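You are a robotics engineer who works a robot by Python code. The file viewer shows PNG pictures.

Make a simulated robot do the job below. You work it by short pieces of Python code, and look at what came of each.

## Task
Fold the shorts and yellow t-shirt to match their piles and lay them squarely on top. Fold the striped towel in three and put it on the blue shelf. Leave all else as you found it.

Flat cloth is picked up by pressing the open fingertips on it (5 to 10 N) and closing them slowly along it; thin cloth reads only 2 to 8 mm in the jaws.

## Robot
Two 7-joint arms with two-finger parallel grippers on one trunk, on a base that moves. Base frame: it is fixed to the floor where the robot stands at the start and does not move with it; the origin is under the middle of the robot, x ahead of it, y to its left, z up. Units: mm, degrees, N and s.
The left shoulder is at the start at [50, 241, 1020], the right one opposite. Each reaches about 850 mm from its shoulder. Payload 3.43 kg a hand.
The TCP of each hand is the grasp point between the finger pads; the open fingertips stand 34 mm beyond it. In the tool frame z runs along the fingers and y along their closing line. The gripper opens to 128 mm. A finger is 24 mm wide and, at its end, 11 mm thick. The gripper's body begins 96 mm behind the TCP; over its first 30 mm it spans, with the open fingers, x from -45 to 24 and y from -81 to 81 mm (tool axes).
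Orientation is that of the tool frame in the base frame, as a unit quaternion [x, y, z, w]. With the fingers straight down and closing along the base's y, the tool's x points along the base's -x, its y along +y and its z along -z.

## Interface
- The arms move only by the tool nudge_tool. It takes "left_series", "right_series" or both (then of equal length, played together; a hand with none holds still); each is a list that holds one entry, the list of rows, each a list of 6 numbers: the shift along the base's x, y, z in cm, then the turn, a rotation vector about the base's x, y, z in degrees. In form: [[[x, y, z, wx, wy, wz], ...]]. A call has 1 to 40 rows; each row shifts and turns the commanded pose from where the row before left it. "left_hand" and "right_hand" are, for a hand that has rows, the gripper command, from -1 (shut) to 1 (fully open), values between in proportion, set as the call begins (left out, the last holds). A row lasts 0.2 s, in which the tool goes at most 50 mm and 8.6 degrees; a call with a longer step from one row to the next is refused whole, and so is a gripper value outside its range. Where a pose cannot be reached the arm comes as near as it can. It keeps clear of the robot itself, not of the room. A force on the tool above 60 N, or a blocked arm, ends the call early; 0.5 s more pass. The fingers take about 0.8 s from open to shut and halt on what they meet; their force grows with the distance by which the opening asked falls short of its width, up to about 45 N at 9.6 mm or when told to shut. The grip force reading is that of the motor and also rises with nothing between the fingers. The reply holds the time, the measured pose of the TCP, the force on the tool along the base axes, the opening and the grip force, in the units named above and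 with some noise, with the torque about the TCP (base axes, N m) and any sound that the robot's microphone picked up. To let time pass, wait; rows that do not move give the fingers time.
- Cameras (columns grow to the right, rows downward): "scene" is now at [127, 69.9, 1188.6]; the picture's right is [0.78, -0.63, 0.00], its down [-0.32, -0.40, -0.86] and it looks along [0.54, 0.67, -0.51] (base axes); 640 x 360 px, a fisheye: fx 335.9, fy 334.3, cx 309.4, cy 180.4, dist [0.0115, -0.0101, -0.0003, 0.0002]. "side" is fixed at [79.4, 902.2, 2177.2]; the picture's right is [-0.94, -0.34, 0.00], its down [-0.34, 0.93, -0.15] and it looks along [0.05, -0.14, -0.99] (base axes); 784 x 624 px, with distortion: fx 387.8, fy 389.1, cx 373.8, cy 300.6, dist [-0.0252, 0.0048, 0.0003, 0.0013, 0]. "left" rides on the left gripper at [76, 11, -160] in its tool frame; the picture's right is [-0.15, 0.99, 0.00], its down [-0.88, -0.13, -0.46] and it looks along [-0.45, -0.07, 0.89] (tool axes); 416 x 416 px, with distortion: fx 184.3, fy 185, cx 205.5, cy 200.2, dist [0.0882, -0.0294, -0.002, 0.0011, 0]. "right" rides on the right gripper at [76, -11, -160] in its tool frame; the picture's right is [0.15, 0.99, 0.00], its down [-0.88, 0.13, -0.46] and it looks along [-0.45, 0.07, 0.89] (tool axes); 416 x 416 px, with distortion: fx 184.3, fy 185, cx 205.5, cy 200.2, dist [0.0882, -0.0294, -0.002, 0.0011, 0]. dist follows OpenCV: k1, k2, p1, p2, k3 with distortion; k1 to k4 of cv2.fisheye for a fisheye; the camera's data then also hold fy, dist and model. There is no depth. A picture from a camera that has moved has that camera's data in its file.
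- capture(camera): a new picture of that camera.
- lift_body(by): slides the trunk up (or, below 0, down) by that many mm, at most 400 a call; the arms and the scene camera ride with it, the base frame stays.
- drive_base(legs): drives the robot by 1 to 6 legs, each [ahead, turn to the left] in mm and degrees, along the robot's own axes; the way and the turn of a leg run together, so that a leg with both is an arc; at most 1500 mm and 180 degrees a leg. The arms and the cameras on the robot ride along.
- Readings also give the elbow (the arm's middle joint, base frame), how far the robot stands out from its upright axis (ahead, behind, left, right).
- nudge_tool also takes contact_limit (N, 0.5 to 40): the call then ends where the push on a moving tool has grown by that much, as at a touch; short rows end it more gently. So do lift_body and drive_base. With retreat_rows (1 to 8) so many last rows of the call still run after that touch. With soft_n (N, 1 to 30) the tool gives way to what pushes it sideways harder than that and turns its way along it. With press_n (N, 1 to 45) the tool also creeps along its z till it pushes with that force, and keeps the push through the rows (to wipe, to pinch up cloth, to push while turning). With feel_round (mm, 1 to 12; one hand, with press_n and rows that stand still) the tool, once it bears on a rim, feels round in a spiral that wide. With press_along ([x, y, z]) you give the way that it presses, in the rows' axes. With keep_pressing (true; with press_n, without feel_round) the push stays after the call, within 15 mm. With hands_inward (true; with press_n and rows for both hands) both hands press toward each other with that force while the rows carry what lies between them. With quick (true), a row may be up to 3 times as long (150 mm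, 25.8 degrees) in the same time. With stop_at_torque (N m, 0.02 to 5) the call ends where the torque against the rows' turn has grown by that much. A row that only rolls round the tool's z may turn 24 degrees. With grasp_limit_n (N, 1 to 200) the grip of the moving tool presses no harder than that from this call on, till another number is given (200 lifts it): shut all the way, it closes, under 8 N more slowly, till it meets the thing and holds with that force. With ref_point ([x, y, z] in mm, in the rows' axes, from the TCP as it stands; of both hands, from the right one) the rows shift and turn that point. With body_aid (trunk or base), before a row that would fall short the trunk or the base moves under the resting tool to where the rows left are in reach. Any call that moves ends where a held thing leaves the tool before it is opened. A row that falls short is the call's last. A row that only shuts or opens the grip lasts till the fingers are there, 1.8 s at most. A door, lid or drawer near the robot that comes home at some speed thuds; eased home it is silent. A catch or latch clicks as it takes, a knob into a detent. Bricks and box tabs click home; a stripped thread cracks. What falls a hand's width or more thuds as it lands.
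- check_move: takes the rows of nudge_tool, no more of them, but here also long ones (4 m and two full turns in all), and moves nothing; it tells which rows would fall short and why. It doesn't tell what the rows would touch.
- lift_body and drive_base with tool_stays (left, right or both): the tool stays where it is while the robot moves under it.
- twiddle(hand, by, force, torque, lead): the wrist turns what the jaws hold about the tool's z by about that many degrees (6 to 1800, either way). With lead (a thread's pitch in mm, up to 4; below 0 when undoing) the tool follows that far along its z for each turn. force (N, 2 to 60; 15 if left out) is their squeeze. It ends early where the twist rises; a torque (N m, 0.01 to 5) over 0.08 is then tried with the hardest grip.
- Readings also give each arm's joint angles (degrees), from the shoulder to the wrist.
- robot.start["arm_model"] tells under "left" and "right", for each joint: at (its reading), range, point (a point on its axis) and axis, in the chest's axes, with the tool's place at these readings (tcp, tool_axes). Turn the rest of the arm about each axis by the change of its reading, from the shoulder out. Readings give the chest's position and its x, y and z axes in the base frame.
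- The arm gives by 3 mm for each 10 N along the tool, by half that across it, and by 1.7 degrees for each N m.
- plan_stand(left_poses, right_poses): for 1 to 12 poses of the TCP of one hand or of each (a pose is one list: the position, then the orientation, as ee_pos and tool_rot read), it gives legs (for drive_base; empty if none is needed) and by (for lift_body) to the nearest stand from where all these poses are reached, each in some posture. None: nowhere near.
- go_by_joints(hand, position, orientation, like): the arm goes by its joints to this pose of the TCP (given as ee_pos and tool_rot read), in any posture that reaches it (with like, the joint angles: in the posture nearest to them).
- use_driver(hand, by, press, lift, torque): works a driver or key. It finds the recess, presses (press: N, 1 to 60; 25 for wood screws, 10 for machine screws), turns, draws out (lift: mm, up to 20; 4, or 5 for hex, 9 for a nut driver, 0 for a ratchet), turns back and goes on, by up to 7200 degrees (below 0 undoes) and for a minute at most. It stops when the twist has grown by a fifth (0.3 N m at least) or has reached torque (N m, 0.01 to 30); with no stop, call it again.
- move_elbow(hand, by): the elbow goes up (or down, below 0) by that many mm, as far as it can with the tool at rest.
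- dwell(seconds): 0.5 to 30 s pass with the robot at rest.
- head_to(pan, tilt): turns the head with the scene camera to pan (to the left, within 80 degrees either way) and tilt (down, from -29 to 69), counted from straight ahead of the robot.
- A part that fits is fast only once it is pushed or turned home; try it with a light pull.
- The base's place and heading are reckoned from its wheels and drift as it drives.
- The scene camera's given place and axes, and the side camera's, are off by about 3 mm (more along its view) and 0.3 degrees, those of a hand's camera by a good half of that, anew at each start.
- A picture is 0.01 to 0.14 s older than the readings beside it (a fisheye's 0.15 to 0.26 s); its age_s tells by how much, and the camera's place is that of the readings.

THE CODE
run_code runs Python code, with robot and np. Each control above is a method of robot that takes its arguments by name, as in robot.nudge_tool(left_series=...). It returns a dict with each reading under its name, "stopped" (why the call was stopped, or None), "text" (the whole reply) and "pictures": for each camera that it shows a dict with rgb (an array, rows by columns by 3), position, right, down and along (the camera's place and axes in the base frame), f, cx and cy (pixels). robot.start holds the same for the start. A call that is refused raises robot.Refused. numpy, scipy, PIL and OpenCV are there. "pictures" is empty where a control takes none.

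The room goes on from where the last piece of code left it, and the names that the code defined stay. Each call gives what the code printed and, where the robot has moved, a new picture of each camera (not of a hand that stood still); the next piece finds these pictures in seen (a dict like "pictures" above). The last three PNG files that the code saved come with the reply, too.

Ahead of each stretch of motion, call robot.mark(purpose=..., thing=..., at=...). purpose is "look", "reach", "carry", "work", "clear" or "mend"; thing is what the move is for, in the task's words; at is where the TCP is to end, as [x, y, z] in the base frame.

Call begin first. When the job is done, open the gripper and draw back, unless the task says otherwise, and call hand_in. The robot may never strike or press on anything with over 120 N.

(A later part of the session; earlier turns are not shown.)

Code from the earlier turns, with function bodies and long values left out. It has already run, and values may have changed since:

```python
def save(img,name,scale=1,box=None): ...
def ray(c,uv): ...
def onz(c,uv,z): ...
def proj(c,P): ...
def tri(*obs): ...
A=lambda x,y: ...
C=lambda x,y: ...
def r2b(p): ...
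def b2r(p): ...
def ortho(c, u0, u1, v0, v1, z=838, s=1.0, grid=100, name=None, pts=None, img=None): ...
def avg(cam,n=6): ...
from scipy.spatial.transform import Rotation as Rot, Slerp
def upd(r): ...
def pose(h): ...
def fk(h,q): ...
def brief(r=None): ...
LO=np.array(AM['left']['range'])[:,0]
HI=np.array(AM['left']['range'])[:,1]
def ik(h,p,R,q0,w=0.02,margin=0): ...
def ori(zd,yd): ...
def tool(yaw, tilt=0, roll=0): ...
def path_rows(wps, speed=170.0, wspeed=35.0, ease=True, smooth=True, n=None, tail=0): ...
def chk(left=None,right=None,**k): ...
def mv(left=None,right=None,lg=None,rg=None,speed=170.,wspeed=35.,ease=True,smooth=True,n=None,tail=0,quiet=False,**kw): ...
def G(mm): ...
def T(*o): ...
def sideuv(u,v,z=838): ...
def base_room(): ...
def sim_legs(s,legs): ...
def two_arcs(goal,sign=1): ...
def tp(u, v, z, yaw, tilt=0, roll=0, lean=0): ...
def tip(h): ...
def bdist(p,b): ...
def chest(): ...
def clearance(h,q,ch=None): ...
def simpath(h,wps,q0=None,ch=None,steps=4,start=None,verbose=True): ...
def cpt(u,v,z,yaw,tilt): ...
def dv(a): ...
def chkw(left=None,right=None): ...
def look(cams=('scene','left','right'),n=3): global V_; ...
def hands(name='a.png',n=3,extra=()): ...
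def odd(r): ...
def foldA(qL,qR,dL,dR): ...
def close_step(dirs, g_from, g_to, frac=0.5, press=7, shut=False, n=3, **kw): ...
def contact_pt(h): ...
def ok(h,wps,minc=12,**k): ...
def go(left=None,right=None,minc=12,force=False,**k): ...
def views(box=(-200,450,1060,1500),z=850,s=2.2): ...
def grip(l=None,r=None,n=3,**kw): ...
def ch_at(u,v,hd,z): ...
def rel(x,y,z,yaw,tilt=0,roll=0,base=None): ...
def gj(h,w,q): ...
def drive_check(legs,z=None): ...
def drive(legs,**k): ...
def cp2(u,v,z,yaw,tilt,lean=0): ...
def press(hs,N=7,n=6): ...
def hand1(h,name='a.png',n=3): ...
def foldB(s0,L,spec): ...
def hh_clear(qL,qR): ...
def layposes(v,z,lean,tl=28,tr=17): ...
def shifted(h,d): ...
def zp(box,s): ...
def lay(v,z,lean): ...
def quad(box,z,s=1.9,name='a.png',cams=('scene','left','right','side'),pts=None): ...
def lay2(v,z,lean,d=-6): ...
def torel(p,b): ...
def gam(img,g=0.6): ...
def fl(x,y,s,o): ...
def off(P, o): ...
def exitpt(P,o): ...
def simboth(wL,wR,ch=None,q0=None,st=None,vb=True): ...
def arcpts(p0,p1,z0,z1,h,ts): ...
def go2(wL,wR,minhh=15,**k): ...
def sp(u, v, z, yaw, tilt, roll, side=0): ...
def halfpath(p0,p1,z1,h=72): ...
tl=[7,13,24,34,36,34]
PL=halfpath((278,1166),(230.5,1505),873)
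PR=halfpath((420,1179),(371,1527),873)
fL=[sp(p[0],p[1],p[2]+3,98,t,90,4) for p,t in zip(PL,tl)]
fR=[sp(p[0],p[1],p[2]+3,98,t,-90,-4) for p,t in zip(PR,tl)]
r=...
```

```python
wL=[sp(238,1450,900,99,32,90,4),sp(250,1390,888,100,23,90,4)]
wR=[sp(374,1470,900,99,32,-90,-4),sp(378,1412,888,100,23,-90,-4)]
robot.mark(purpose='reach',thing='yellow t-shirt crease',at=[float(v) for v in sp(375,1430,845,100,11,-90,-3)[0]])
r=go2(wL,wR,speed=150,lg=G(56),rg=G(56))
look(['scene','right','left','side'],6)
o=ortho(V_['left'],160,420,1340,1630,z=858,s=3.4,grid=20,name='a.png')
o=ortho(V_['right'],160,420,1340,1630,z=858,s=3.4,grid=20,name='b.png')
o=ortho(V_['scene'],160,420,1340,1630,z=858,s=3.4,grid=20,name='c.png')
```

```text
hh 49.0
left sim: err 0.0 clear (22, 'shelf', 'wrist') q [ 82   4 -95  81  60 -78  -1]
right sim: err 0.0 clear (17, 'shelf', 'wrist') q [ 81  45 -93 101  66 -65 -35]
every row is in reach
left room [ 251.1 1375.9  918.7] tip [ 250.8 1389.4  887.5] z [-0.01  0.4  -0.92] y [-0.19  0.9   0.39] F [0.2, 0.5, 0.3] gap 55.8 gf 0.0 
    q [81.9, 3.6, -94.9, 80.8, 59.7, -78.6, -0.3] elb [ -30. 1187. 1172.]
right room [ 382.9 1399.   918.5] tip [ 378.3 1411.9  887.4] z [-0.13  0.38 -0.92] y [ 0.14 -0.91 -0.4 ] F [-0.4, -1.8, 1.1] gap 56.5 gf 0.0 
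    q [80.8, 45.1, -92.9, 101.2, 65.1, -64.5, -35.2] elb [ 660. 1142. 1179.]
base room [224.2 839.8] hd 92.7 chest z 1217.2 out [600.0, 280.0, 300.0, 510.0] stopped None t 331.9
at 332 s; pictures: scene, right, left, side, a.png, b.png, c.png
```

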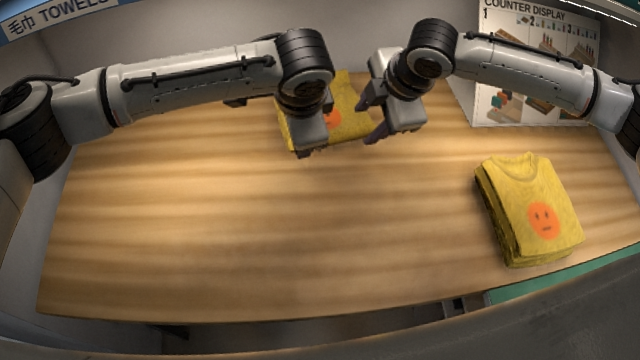

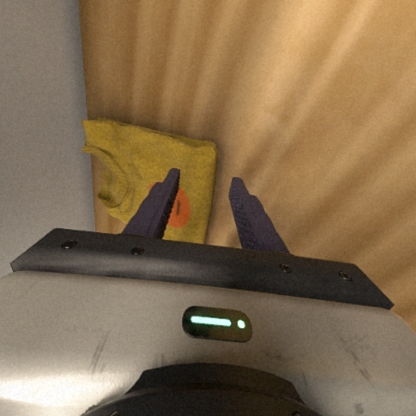

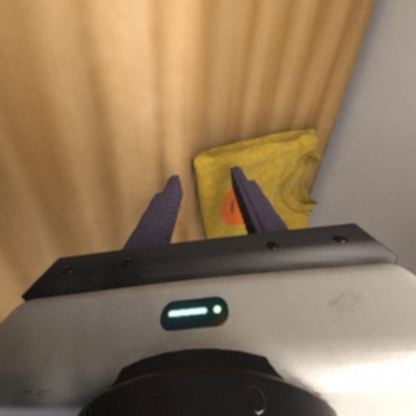

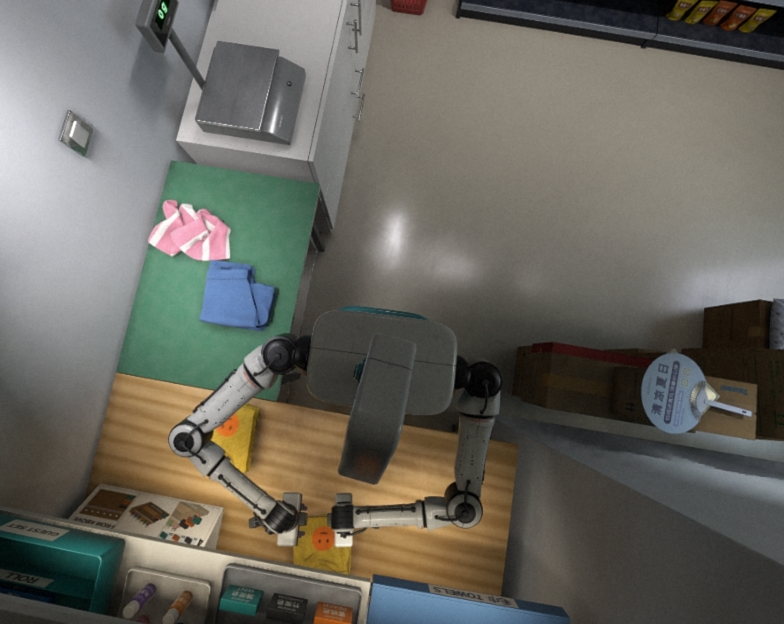

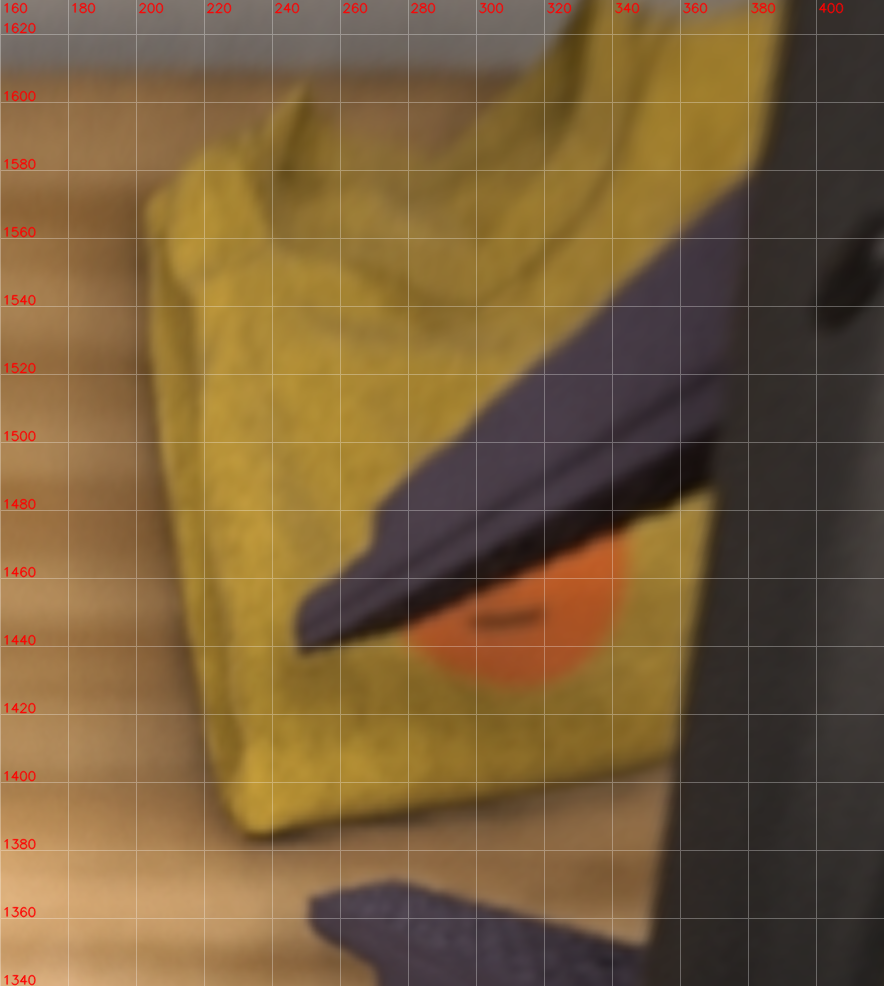

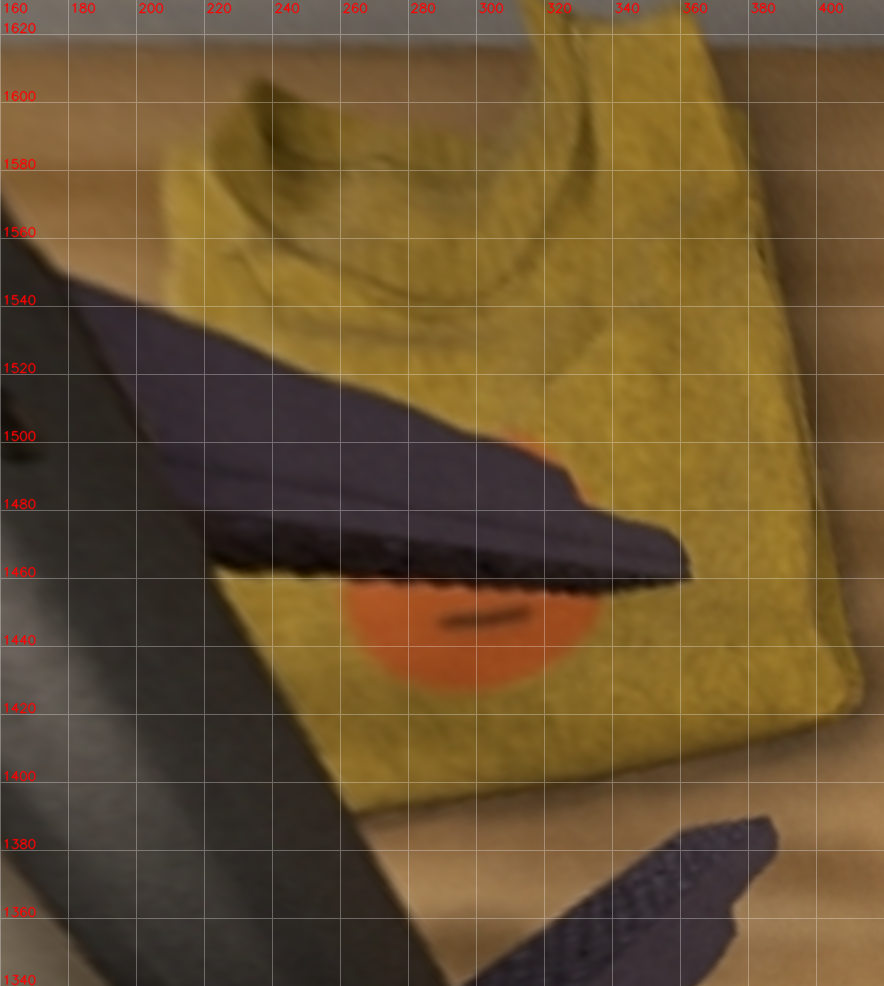

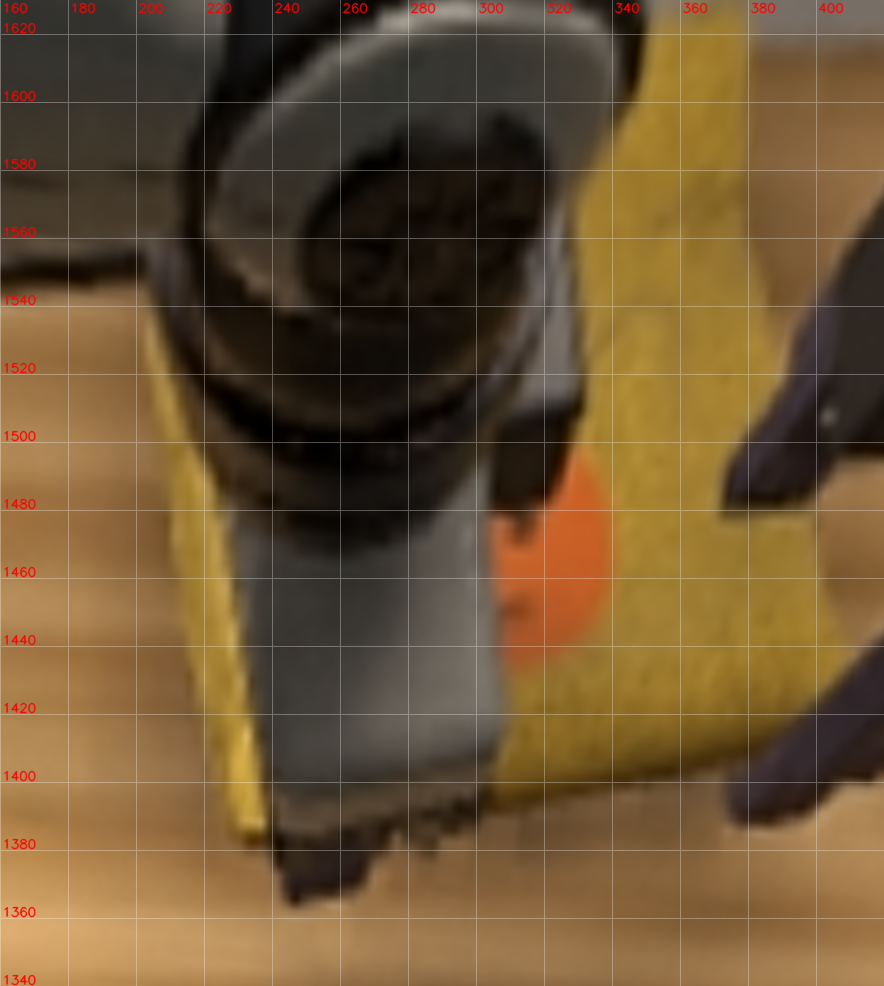

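```python
gL=[sp(253,1405,868,101,16,90,3),sp(252,1409,849,101,11,90,2)]
gR=[sp(380,1430,868,101,16,-90,-3),sp(379,1434,849,101,11,-90,-2)]
qs=simboth(gL,gR)
hw=64.7
def pair(u,v,z,yaw,tilt,side=4,dyaw=(0,0)):
    c=np.array([u,v]); e=dv(yaw-90)
    return sp(*(c-hw*e),z,yaw+dyaw[0],tilt,90,side),sp(*(c+hw*e),z,yaw+dyaw[1],tilt,-90,-side)
path=[pair(325,1390,868,101,22),pair(345,1310,915,99,24),pair(370,1250,1010,96,24),pair(430,1240,1110,92,26),pair(560,1260,1135,90,28,10),pair(673,1285,1125,90,28,14),pair(673,1230,1060,90,30,14),pair(674,1160,975,90,35,14),pair(675,1140,925,90,42,14)]
_=simboth([p[0] for p in path],[p[1] for p in path],q0=qs,st=(gL[-1],gR[-1]))
```

```text
left q [ 80  -1 -93  67  67 -77 -11] err 0.0 elb [  -8. 1186. 1163.] (19, 'shelf', 'wrist')
right q [ 81  38 -93  87  74 -67 -46] err 0.0 elb [ 630. 1163. 1175.] (12, 'shelf', 'wrist')
   hh 41.0 dist 117
left q [ 78  -4 -91  56  71 -77 -19] err 0.0 elb [  11. 1183. 1154.] (19, 'shelf', 'wrist')
right q [ 80  33 -93  78  78 -70 -51] err 0.0 elb [ 606. 1176. 1169.] (15, 'shelf', 'wrist')
   hh 32.0 dist 117
left q [ 80   2 -96  80  59 -78   2] err 0.0 elb [ -20. 1185. 1160.] (27, 'shelf', 'wrist')
right q [ 79  47 -93 101  65 -63 -37] err 0.0 elb [ 666. 1136. 1172.] (24, 'shelf', 'wrist')
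   hh 48.0 dist 118
left q [ 83   1 -94  97  59 -89  15] err 0.0 elb [ -19. 1188. 1180.] (65, 'shelf', 'wrist')
right q [ 82  59 -92 125  61 -70 -25] err 0.0 elb [ 714. 1088. 1191.] (42, 'shelf', 'wrist')
   hh 48.0 dist 118
left q [  92   -3  -84  104   69 -100   19] err 0.0 elb [   6. 1189. 1228.] (91, 'shelf', 'body')
right q [ 93  69 -84 139  77 -82 -22] err 0.0 elb [ 743. 1044. 1226.] (78, 'shelf', 'body')
   hh 48.0 dist 118
left q [ 102  -14  -75   90   75 -104   11] err 0.0 elb [  64. 1172. 1285.] (96, 'shelf', 'body')
right q [106  79 -73 136  95 -93 -30] err 0.0 elb [ 763.  991. 1244.] (85, 'shelf', 'body')
   hh 47.0 dist 118
left q [123 -23 -90  71  94 -76   6] err 32.7 elb [ 112. 1119. 1368.] (97, 'shelf', 'body')
right q [106  97 -73 120 101 -90 -60] err 0.0 elb [ 777.  898. 1218.] (98, 'shelf', 'body')
   hh 106.0 dist 120
left q [116 -23 -90  70  86 -64   7] err 111.9 elb [ 111. 1137. 1337.] (67, 'shelf', 'body')
right q [104  98 -76  96 103 -89 -83] err 0.0 elb [ 776.  893. 1216.] (69, 'shelf', 'body')
   hh 187.0 dist 122
left q [106 -23 -90  80  72 -67  18] err 115.2 elb [ 111. 1153. 1294.] (72, 'shelf', 'body')
right q [103 114 -85 109 104 -78 -88] err 0.0 elb [ 762.  811. 1195.] (76, 'shelf', 'body')
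   hh 188.0 dist 122
left q [ 73 -23 -90  92  36 -82  21] err 134.6 elb [ 111. 1152. 1136.] (114, 'shelf', 'body')
right q [ 105  135 -100  119  102  -64 -102] err 0.0 elb [ 709.  718. 1161.] (139, 'shelf', 'body')
   hh 197.0 dist 122
left q [ 28 -23 -90  92 -14 -86   1] err 137.2 elb [ 117. 1017.  972.] (82, 'bench', 'elbow')
right q [ 110  145 -111  120  100  -55 -114] err 0.0 elb [ 668.  684. 1128.] (117, 'green', 'body')
   hh 196.0 dist 121
at 332 s; pictures: none, as the robot has not moved
```

```python
lift=[pair(325,1385,866,101,22),pair(335,1315,905,100,25),pair(340,1265,990,98,26),pair(335,1250,1105,96,28)]
q1=simboth([p[0] for p in lift],[p[1] for p in lift],q0=qs,st=(gL[-1],gR[-1]),vb=False); print(np.round(q1))
def carry(P,b0,b1):
    Rz=Rot.from_euler('z',b1[2]-b0[2],degrees=True); c0=r2b([b0[0],b0[1],0]); c1=r2b([b1[0],b1[1],0])
    return (c1+Rz.apply(P[0]-c0),Rz*P[1])
b0=base_room()
for legs in ([[0,-40]],[[0,-50]]):
    b1=sim_legs(b0,legs); ch=ch_at(*b1,1218); print(b1,drive_check(legs))
    st=tuple(carry(P,b0,b1) for P in lift[-1]); print(b2r(st[0][0]),b2r(st[1][0]))
    path=[pair(620,1210,1115,75,26),pair(673,1290,1100,90,26),pair(673,1230,1040,90,30),pair(674,1165,970,90,35),pair(675,1140,925,90,42)]
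    _=simboth([p[0] for p in path],[p[1] for p in path],q0=q1,st=st,ch=ch)
```

```text
hh 48.0 dist 118
   hh 48.0 dist 118
   hh 47.0 dist 118
   hh 47.0 dist 118
[[ 100.    1.  -74.  108.   77. -107.   17.]
 [ 105.   60.  -75.  136.   89.  -92.  -15.]]
drive to [224. 840.  53.] arms (33, 'shelf', 'elbow', 'left') body 0
[224.20607509 839.7876731   52.7       ] False
[ 508.45786871 1106.92924852 1134.94709041] [ 619.20751332 1032.22766999 1134.94709041]
left q [ 101    1  -77   85   73 -107   12] err 0.0 elb [ 256. 1259. 1283.] (44, 'shelf', 'elbow')
right q [100  43 -78  98  89 -84 -55] err 0.0 elb [ 746.  800. 1262.] (145, 'shelf', 'body')
   hh 47.0 dist 118
left q [ 101  -10  -82   54   69 -102    8] err 0.0 elb [ 300. 1216. 1281.] (53, 'shelf', 'elbow')
right q [ 97  26 -77  59  92 -81 -93] err 0.0 elb [ 714.  886. 1256.] (55, 'shelf', 'body')
   hh 47.0 dist 118
left q [  96  -13  -87   65   65 -103   22] err 0.0 elb [ 314. 1206. 1250.] (66, 'shelf', 'body')
right q [ 88  44 -77  85  90 -71 -86] err 0.0 elb [ 750.  800. 1215.] (66, 'shelf', 'body')
   hh 46.0 dist 118
left q [  89  -22  -94   66   60 -103   34] err 0.0 elb [ 339. 1168. 1212.] (99, 'shelf', 'elbow')
right q [ 77  60 -79 102  85 -56 -85] err 0.0 elb [ 754.  710. 1184.] (139, 'shelf', 'body')
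   hh 44.0 dist 118
left q [  71  -23  -90   70   35 -111   33] err 19.9 elb [ 333. 1151. 1130.] (124, 'green', 'body')
right q [ 68  68 -81 108  81 -40 -88] err 0.0 elb [ 745.  662. 1171.] (123, 'green', 'body')
   hh 63.0 dist 118
drive to [224. 840.  43.] arms (33, 'shelf', 'elbow', 'left') body 0
[224.20607509 839.7876731   42.7       ] False
[ 550.528093   1053.51096176 1134.94709041] [ 646.62340868  960.7127941  1134.94709041]
left q [ 100   14  -76   95   75 -111   19] err 0.0 elb [ 281. 1294. 1277.] (15, 'shelf', 'elbow')
right q [ 99  28 -78  87  89 -82 -61] err 0.0 elb [ 716.  791. 1268.] (145, 'shelf', 'body')
   hh 47.0 dist 118
left q [ 100    6  -81   70   69 -108   17] err 0.0 elb [ 314. 1266. 1275.] (17, 'shelf', 'elbow')
right q [  98    5  -76   37   93  -81 -104] err 0.0 elb [ 656.  898. 1266.] (55, 'shelf', 'body')
   hh 47.0 dist 118
left q [  95    1  -86   78   66 -108   30] err 0.0 elb [ 335. 1249. 1244.] (39, 'shelf', 'elbow')
right q [ 89  26 -77  71  90 -72 -93] err 0.0 elb [ 717.  802. 1216.] (66, 'shelf', 'body')
   hh 46.0 dist 118
left q [  88   -9  -93   78   60 -109   42] err 0.0 elb [ 366. 1206. 1206.] (57, 'shelf', 'elbow')
right q [ 78  43 -78  91  85 -59 -90] err 0.0 elb [ 731.  711. 1172.] (139, 'shelf', 'body')
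   hh 44.0 dist 118
left q [  83  -17 -101   72   55 -109   47] err 0.0 elb [ 384. 1165. 1179.] (100, 'shelf', 'elbow')
right q [ 69  51 -78  98  82 -45 -93] err 0.0 elb [ 724.  661. 1146.] (123, 'green', 'body')
   hh 41.0 dist 118
at 332 s; pictures: none, as the robot has not moved
```

```python
def evalpath(h,wps,q0,st,ch,steps=3):
    cp,cR=ch; q=np.array(q0,float); prev=st; em=0; cm=(1e9,); lm=1e9; qs_=[]
    for w in wps:
        for t in np.linspace(0,1,steps+1)[1:]:
            p=prev[0]*(1-t)+w[0]*t; R=Slerp([0,1],Rot.concatenate([prev[1],w[1]]))(t)
            q,e=ik(h,(p-cp)@cR,cR.T@R.as_matrix(),q); em=max(em,e)
            c=clearance(h,q,ch); cm=min(cm,c); lm=min(lm,np.min(np.minimum(q-LO,HI-q)))
        prev=w; qs_.append(q)
    return em,cm,lm,qs_
path=[pair(620,1200,1115,75,26,6),pair(673,1290,1100,90,26,6),pair(673,1230,1040,90,28,6),pair(674,1165,970,90,32,6),pair(675,1140,925,90,36,6)]
for u in (200,250):
  for v in (760,800):
    for hd in (40,48,56):
        b1=np.array([u,v,hd]); ch=ch_at(*b1,1218); st=tuple(carry(P,b0,b1) for P in lift[-1])
        a=evalpath('left',[p[0] for p in path],q1[0],st[0],ch); c=evalpath('right',[p[1] for p in path],q1[1],st[1],ch)
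        print(b1,'L',round(a[0],1),a[1],round(a[2]),'R',round(c[0],1),c[1],round(c[2]))
```

```text
[200 760  40] L 0.0 (55, 'shelf', 'body') 7 R 64.7 (104, 'shelf', 'body') 0
[200 760  48] L 0.0 (55, 'shelf', 'body') 9 R 91.4 (82, 'shelf', 'body') 0
[200 760  56] L 7.3 (56, 'shelf', 'body') 0 R 5.7 (60, 'shelf', 'body') 6
[200 800  40] L 0.0 (38, 'shelf', 'elbow') 6 R 86.3 (82, 'shelf', 'body') 0
[200 800  48] L 0.0 (55, 'shelf', 'body') 5 R 6.5 (60, 'shelf', 'body') 6
[200 800  56] L 19.4 (55, 'shelf', 'body') 0 R 0.0 (55, 'shelf', 'body') 21
[250 760  40] L 0.0 (45, 'shelf', 'elbow') 6 R 92.1 (89, 'shelf', 'body') 0
[250 760  48] L 0.0 (55, 'shelf', 'body') 8 R 12.1 (65, 'shelf', 'body') 6
[250 760  56] L 0.0 (55, 'shelf', 'body') 8 R 0.0 (55, 'shelf', 'body') 22
[250 800  40] L 0.0 (17, 'shelf', 'elbow') 3 R 11.8 (65, 'shelf', 'body') 6
[250 800  48] L 0.0 (42, 'shelf', 'elbow') 7 R 0.0 (55, 'shelf', 'body') 21
[250 800  56] L 0.0 (55, 'shelf', 'body') 4 R 0.0 (55, 'shelf', 'body') 19
at 332 s; pictures: none, as the robot has not moved
```

```python
legsP=[[-72,0],[28,-41]]
b1=sim_legs(b0,legsP); ch=ch_at(*b1,1218); st=tuple(carry(P,b0,b1) for P in lift[-1])
a=evalpath('left',[p[0] for p in path],q1[0],st[0],ch); c=evalpath('right',[p[1] for p in path],q1[1],st[1],ch)
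print(b1,'L',round(a[0],1),a[1],round(a[2]),'R',round(c[0],1),c[1],round(c[2])); drive_check(legsP)
gL=[sp(253,1403,868,101,18,90,3),sp(252,1408,850,101,12,90,2)]
gR=[sp(380,1428,868,101,18,-90,-3),sp(379,1433,850,101,12,-90,-2)]
r=go2(gL,gR,speed=60,quiet=True,lg=G(52),rg=G(52))
if r:
    press(['left','right'],7,4); print(tip('left'),tip('right'))
    look(['right','left'],2); hands()
```

```text
[235.97574939 793.96204747  51.7       ] L 0.0 (55, 'shelf', 'body') 7 R 0.0 (55, 'shelf', 'body') 21
drive to [236. 794.  52.] arms (30, 'shelf', 'wrist', 'right') body 37
hh 32.0
left sim: err 0.0 clear (24, 'shelf', 'wrist') q [ 78  -3 -92  58  70 -77 -17]
right sim: err 0.0 clear (16, 'shelf', 'wrist') q [ 80  34 -93  80  77 -69 -50]
every row is in reach
[ 251.67309776 1408.01848868  848.06548123] [ 378.49323195 1432.98980424  848.04600137]
at 335 s; pictures: scene, right, left, side, a.png
```

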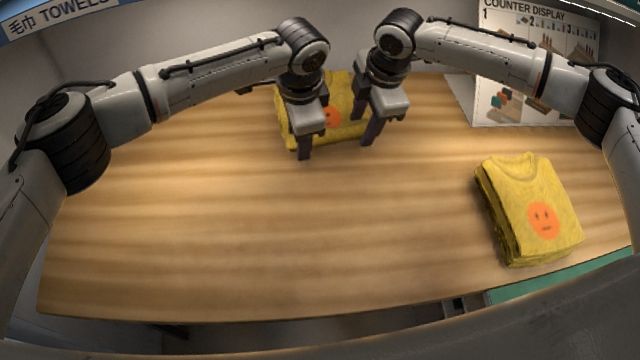

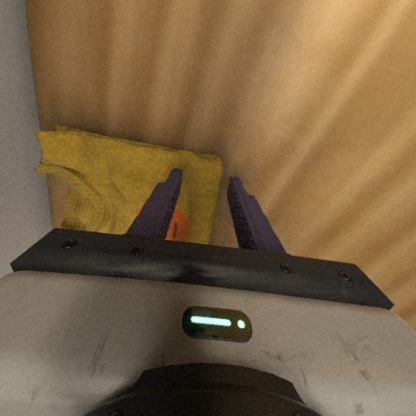

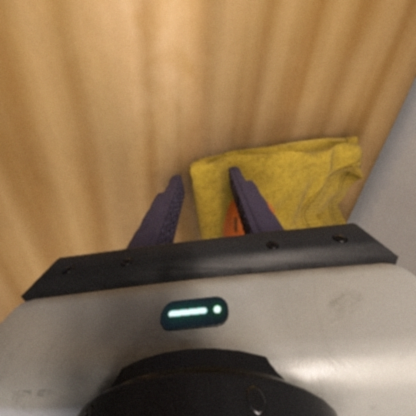

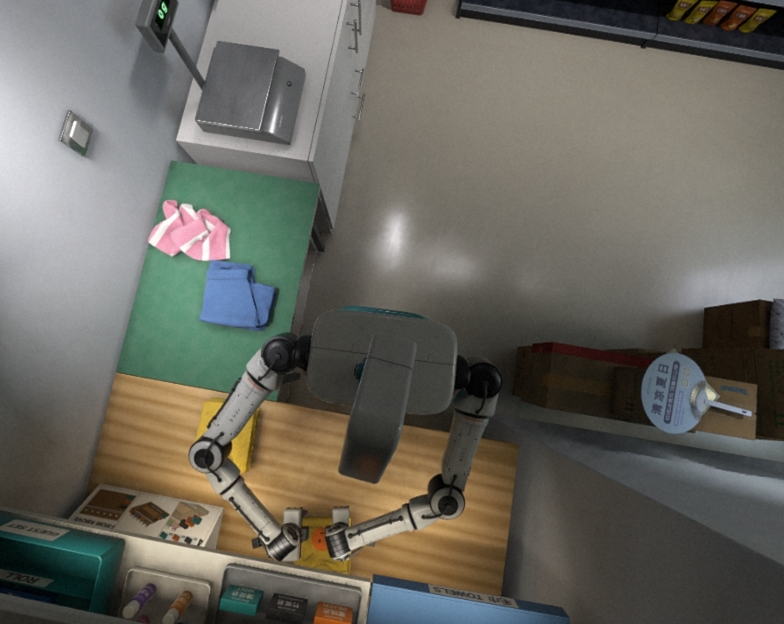

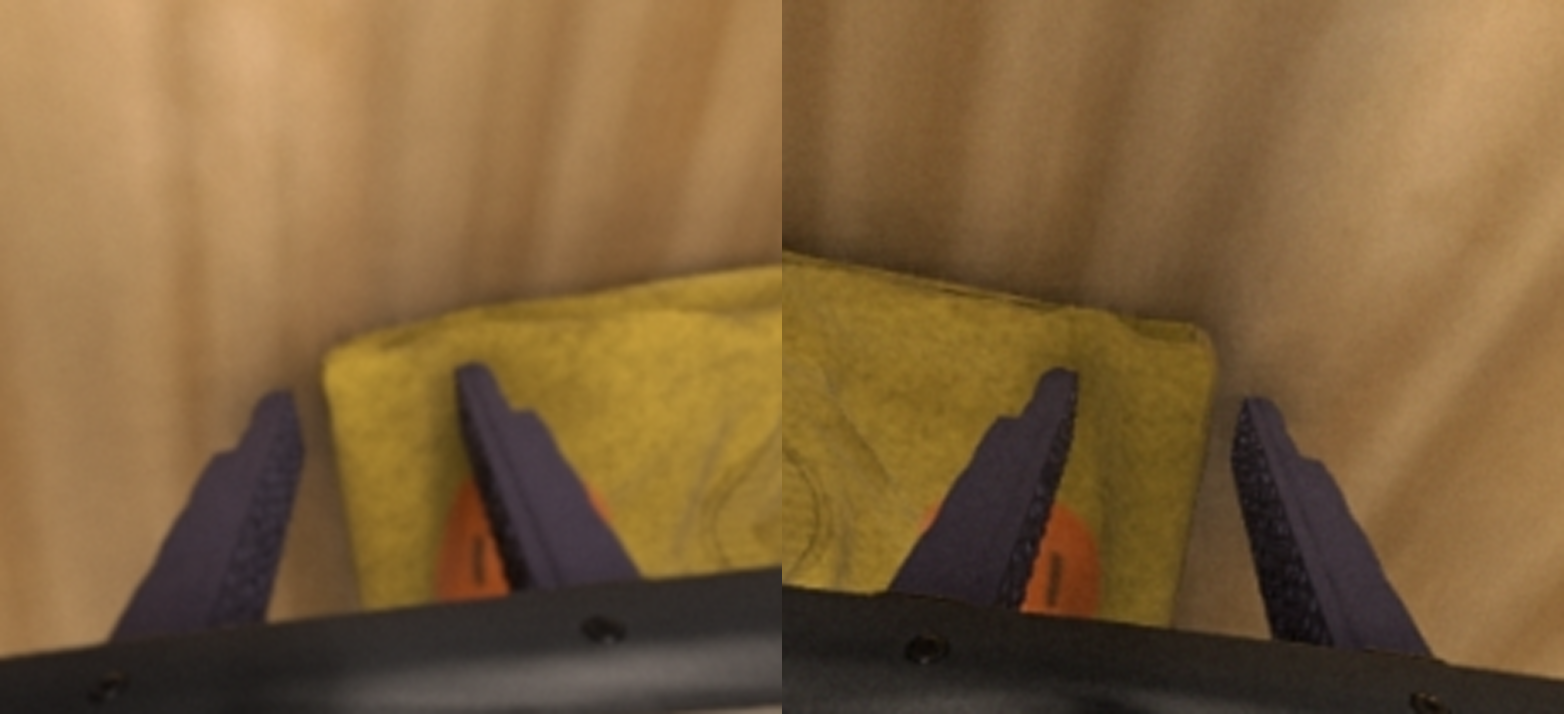

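```python
close_step({'left':101,'right':101},52,34,frac=0.4)
close_step({'left':101,'right':101},34,18,frac=0.4)
close_step({'left':101,'right':101},18,9,frac=0.4,shut=True,n=5,grasp_limit_n=35)
brief()
look(['scene','right','left'],3)
save(gam(V_['scene']['rgb'],0.8),'b.png',7,(255,60,405,175))
hands()
```

```text
left room [ 249.4 1418.1  881.2] tip [ 249.1 1425.7  848.1] z [-0.01  0.22 -0.97] y [-0.19  0.96  0.22] F [0.3, 1.4, 6.4] gap 9.4 gf 29.3 
    q [77.8, -5.3, -91.0, 52.0, 69.2, -76.1, -21.6] elb [  19. 1182. 1152.]
right room [ 377.  1443.6  882.9] tip [ 374.5 1450.3  849.7] z [-0.07  0.2  -0.98] y [ 0.18 -0.96 -0.21] F [0.2, -1.5, 7.7] gap 10.8 gf 27.0 
    q [79.3, 31.0, -92.0, 74.2, 77.3, -69.5, -52.4] elb [ 595. 1181. 1165.]
base room [224.2 839.9] hd 92.7 chest z 1217.2 out [640.0, 280.0, 300.0, 450.0] stopped None t 338.3
at 338 s; pictures: scene, right, left, side, b.png, a.png
```

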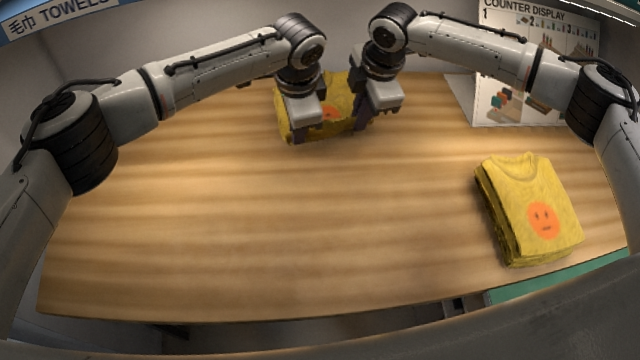

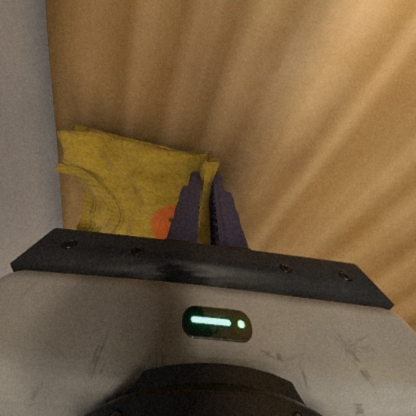

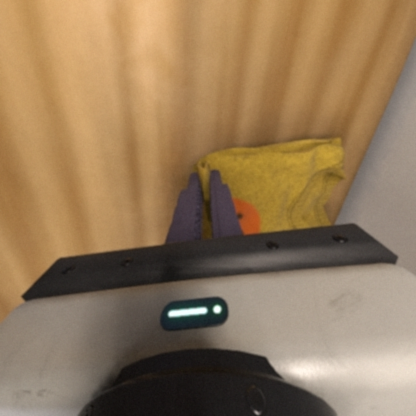

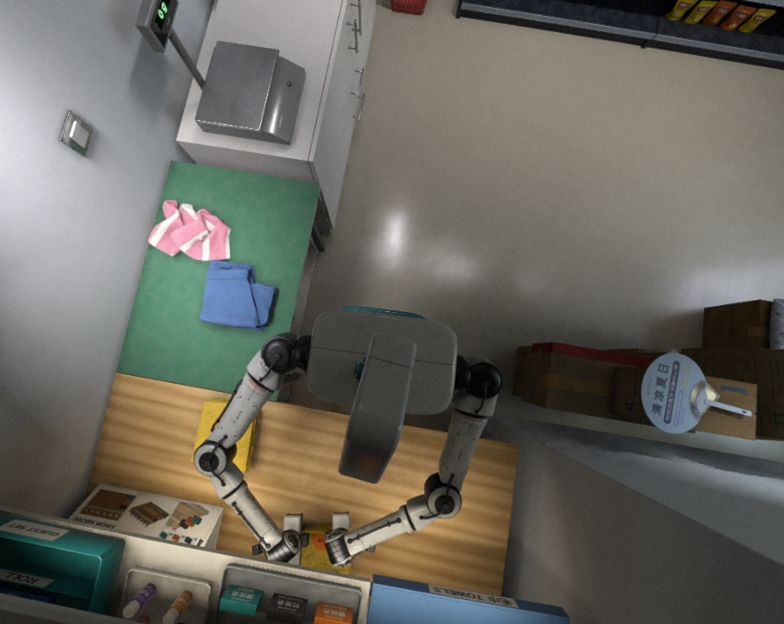

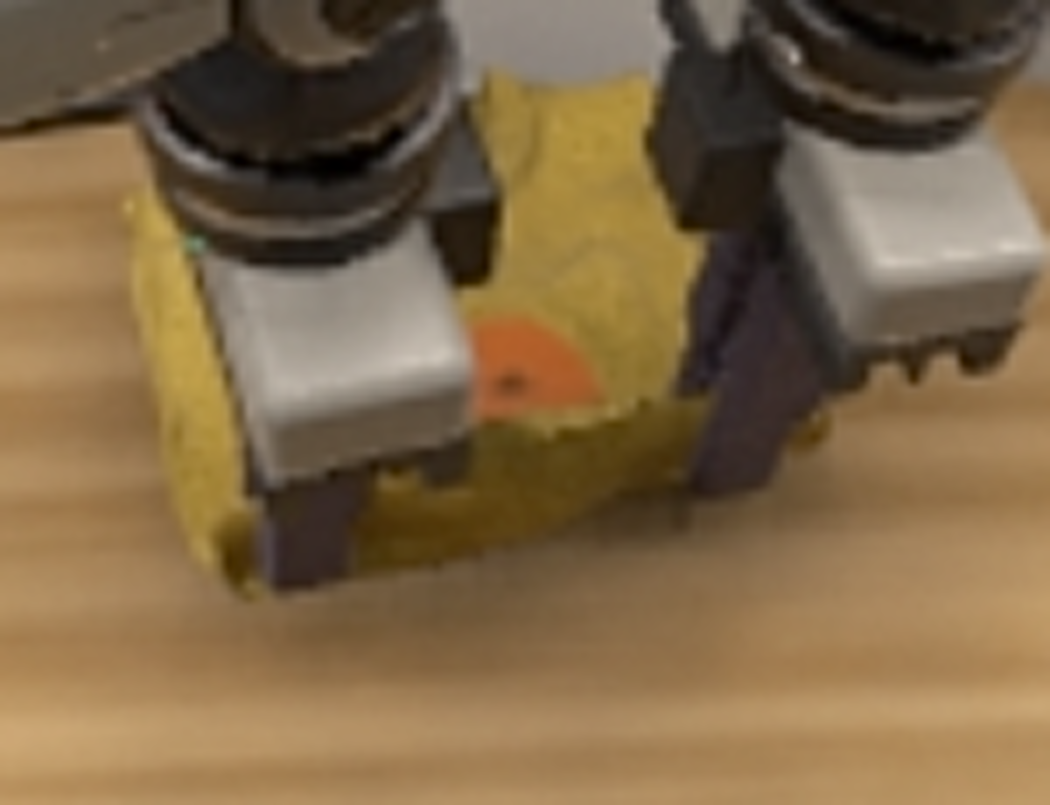

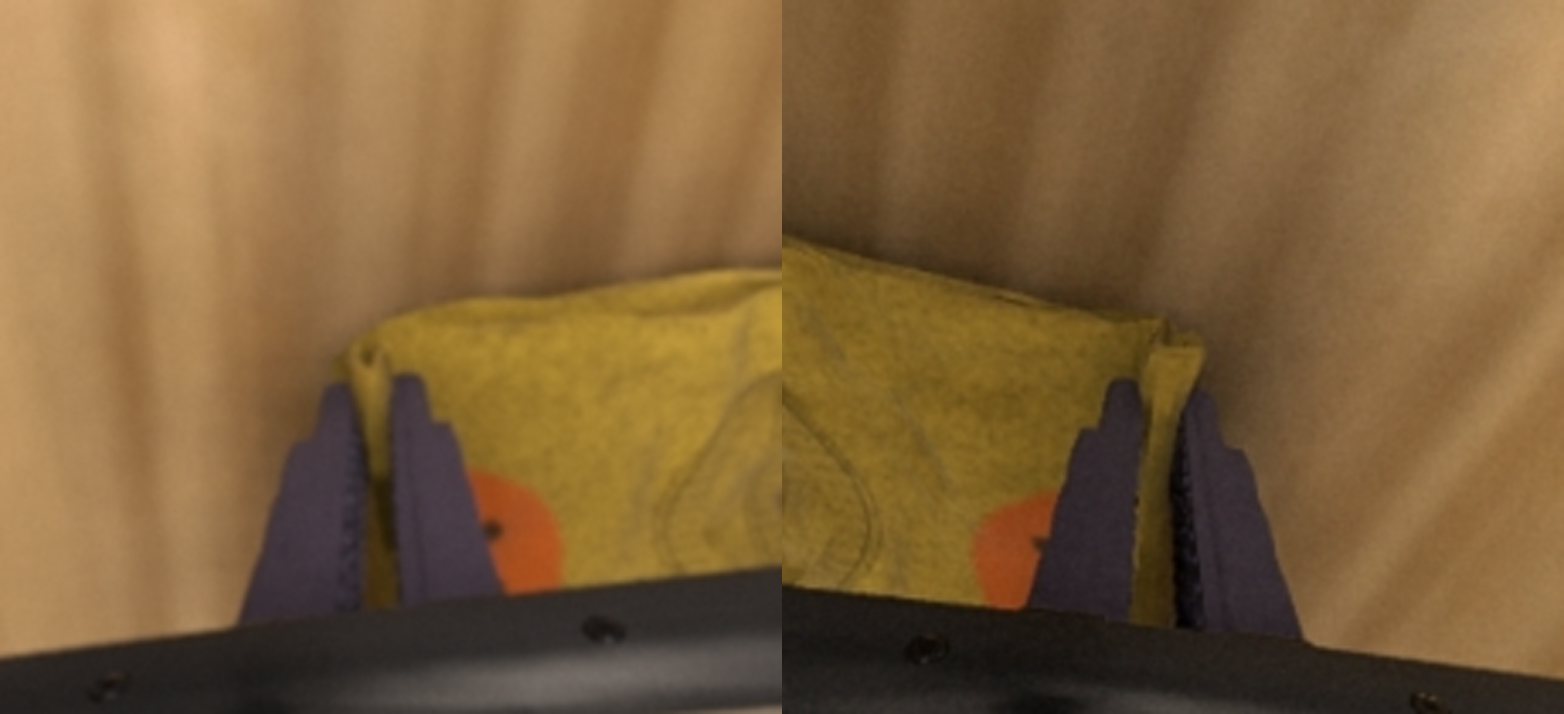

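```python
hw=64.0
lift=[pair(318,1400,866,101,21,3),pair(331,1330,895,100,25),pair(337,1278,975,98,26),pair(335,1255,1050,97,27),pair(335,1250,1108,96,28)]
robot.mark(purpose='carry',thing='yellow t-shirt to its pile',at=[float(v) for v in pair(675,1140,925,90,36,6)[1][0]])
r=go2([p[0] for p in lift],[p[1] for p in lift],speed=130,tail=1)
look(['scene','right','left','side'],3)
save(gam(V_['scene']['rgb'],0.8),'b.png',2)
hands()
```

```text
hh 38.0
left sim: err 0.0 clear (31, 'shelf', 'wrist') q [ 100    1  -74  108   76 -108   16]
right sim: err 0.0 clear (24, 'shelf', 'wrist') q [104  59 -74 136  89 -93 -15]
every row is in reach
left off by 4.6 mm 0.9 deg
right off by 4.4 mm 0.6 deg
left room [ 270.4 1226.8 1133.4] tip [ 270.8 1242.4 1103.2] z [ 0.01  0.46 -0.89] y [-0.13  0.88  0.46] F [-0.6, 1.1, -0.2] gap 9.0 gf 31.4 
    q [109.5, 3.3, -81.8, 107.9, 84.4, -97.8, 18.6] elb [ -28. 1171. 1323.]
right room [ 403.  1241.  1133.6] tip [ 399.2 1256.3 1103.5] z [-0.11  0.45 -0.88] y [ 0.07 -0.89 -0.46] F [-0.3, -1.6, 2.7] gap 9.0 gf 44.6 
    q [104.6, 59.4, -74.8, 135.9, 89.7, -92.6, -15.7] elb [ 715. 1082. 1265.]
base room [224.2 839.9] hd 92.7 chest z 1216.1 out [420.0, 280.0, 300.0, 560.0] stopped None t 342.2
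at 344 s; pictures: scene, right, left, side, b.png, a.png
```

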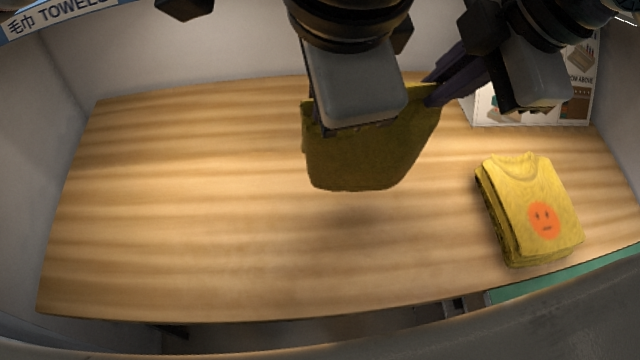

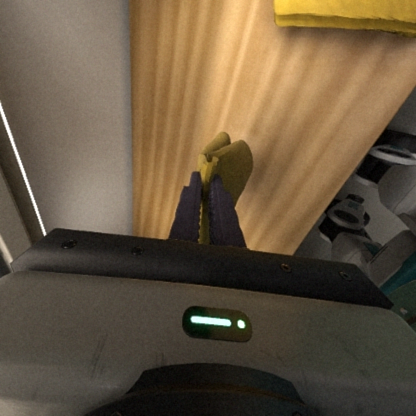

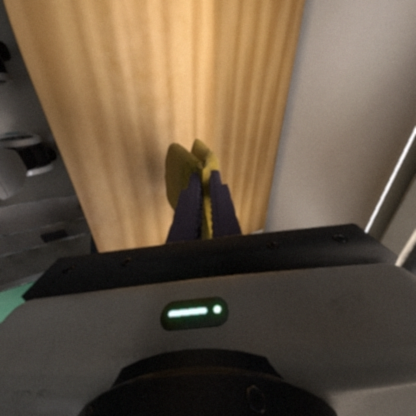

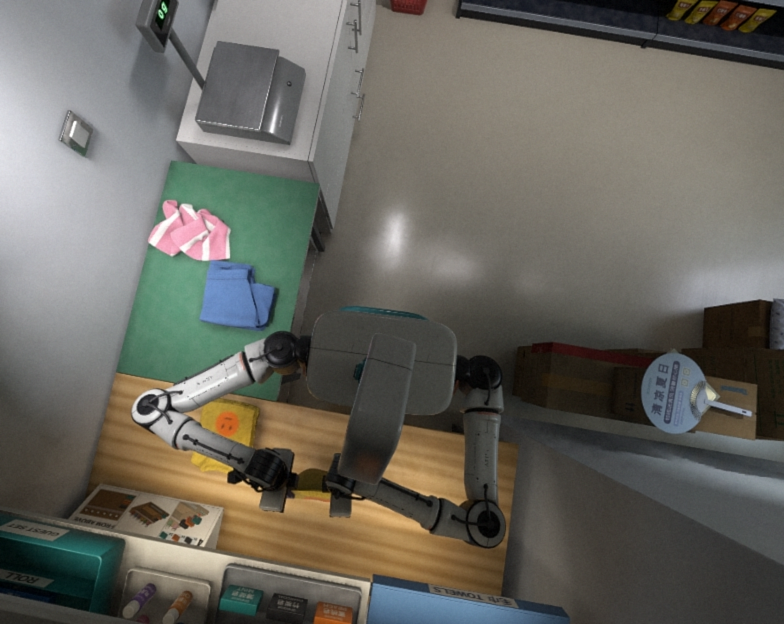

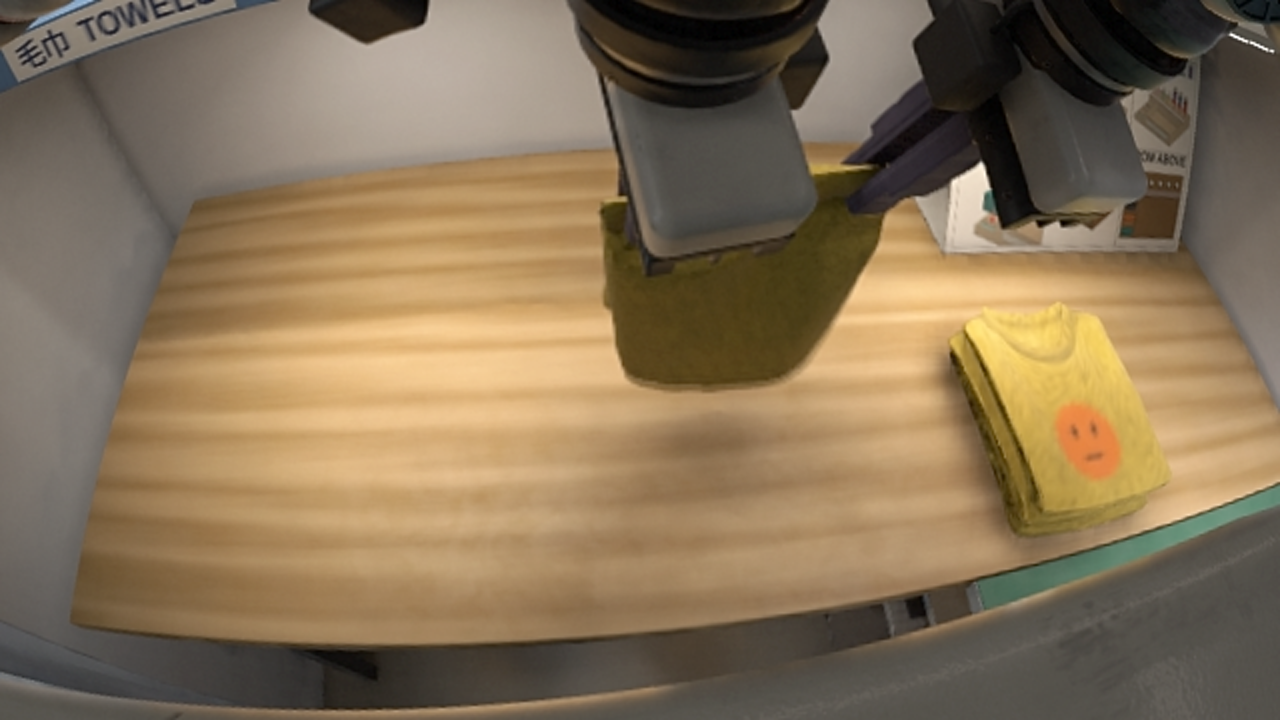

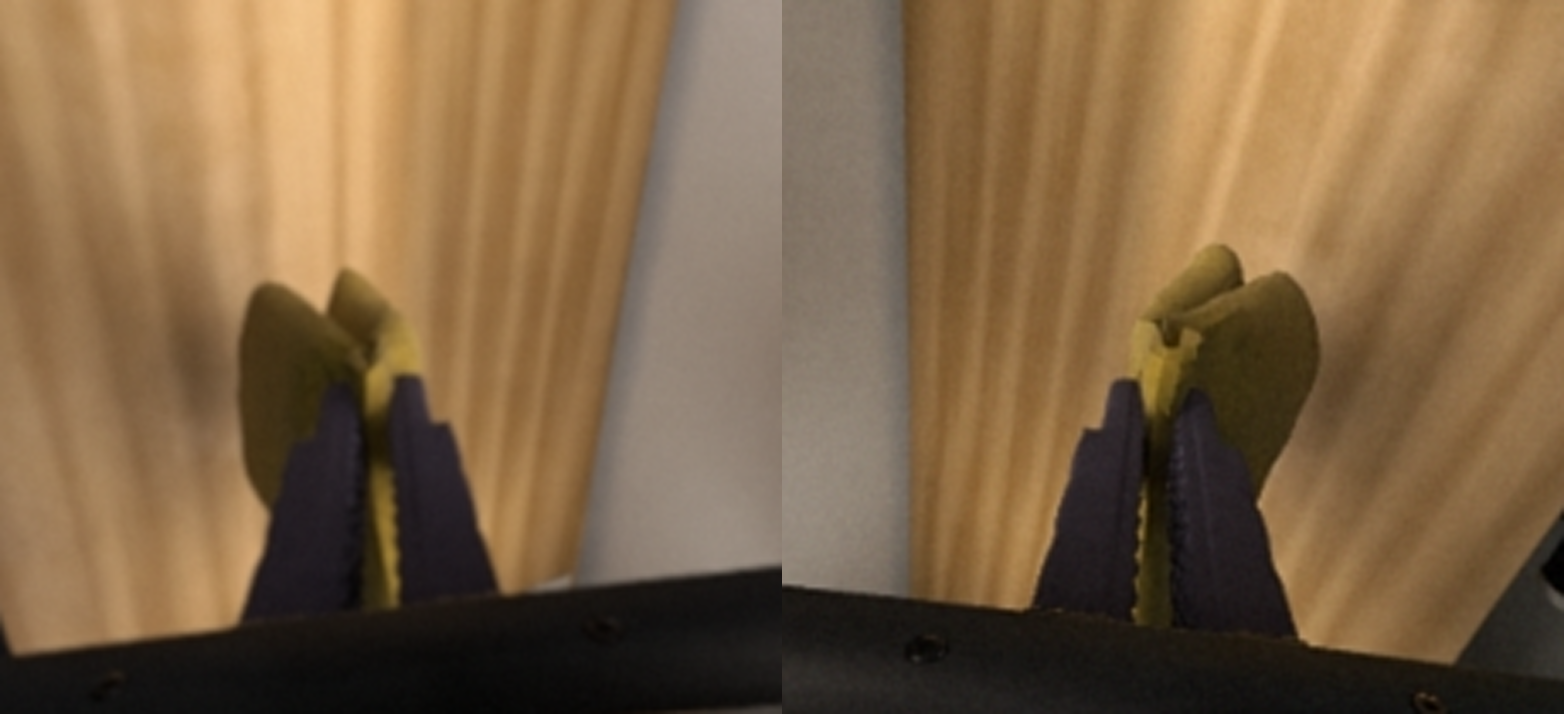

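```python
r=drive(legsP)
if r:
    upd(robot.head_to(pan=-2,tilt=46))
    look(['scene','right','left','side'],4)
    o=ortho(V_['scene'],560,820,1070,1350,z=893,s=3.6,grid=20,name='b.png')
    path=[pair(625,1205,1125,74,27,6),pair(674,1312,1112,90,30,6)]
    _=simboth([p[0] for p in path],[p[1] for p in path])
```

```text
drive to [236. 794.  52.] arms (99, 'goods', 'elbow', 'left') body 37
left room [ 526.  1056.4 1134. ] tip [ 536.8 1067.8 1103.8] z [ 0.32  0.34 -0.89] y [0.48 0.75 0.46] F [0.2, 0.2, -0.9] gap 8.6 gf 31.7 
    q [109.4, 3.5, -81.6, 108.1, 84.3, -97.8, 18.4] elb [ 264. 1212. 1322.]
right room [ 635.5  979.4 1133.1] tip [ 642.8  993.5 1103. ] z [ 0.21  0.42 -0.88] y [-0.54 -0.71 -0.46] F [-1.2, -0.5, 1.4] gap 8.6 gf 44.7 
    q [104.4, 59.7, -74.8, 136.0, 89.6, -92.3, -15.6] elb [ 765.  653. 1264.]
base room [239.  797.4] hd 51.1 chest z 1216.1 out [420.0, 280.0, 300.0, 560.0] stopped None t 347.3
left q [109  10 -86  88  80 -97  10] err 0.0 elb [ 236. 1235. 1316.] (75, 'goods', 'elbow')
right q [100  35 -77  90  88 -83 -55] err 0.0 elb [ 748.  787. 1267.] (157, 'shelf', 'body')
   hh 58.0 dist 117
left q [106  -1 -92  57  74 -95   6] err 0.0 elb [ 289. 1199. 1303.] (47, 'shelf', 'body')
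right q [  98   10  -75   36   93  -78 -101] err 0.0 elb [ 677.  900. 1264.] (47, 'shelf', 'body')
   hh 56.0 dist 117
at 350 s; pictures: scene, right, left, side, b.png
```

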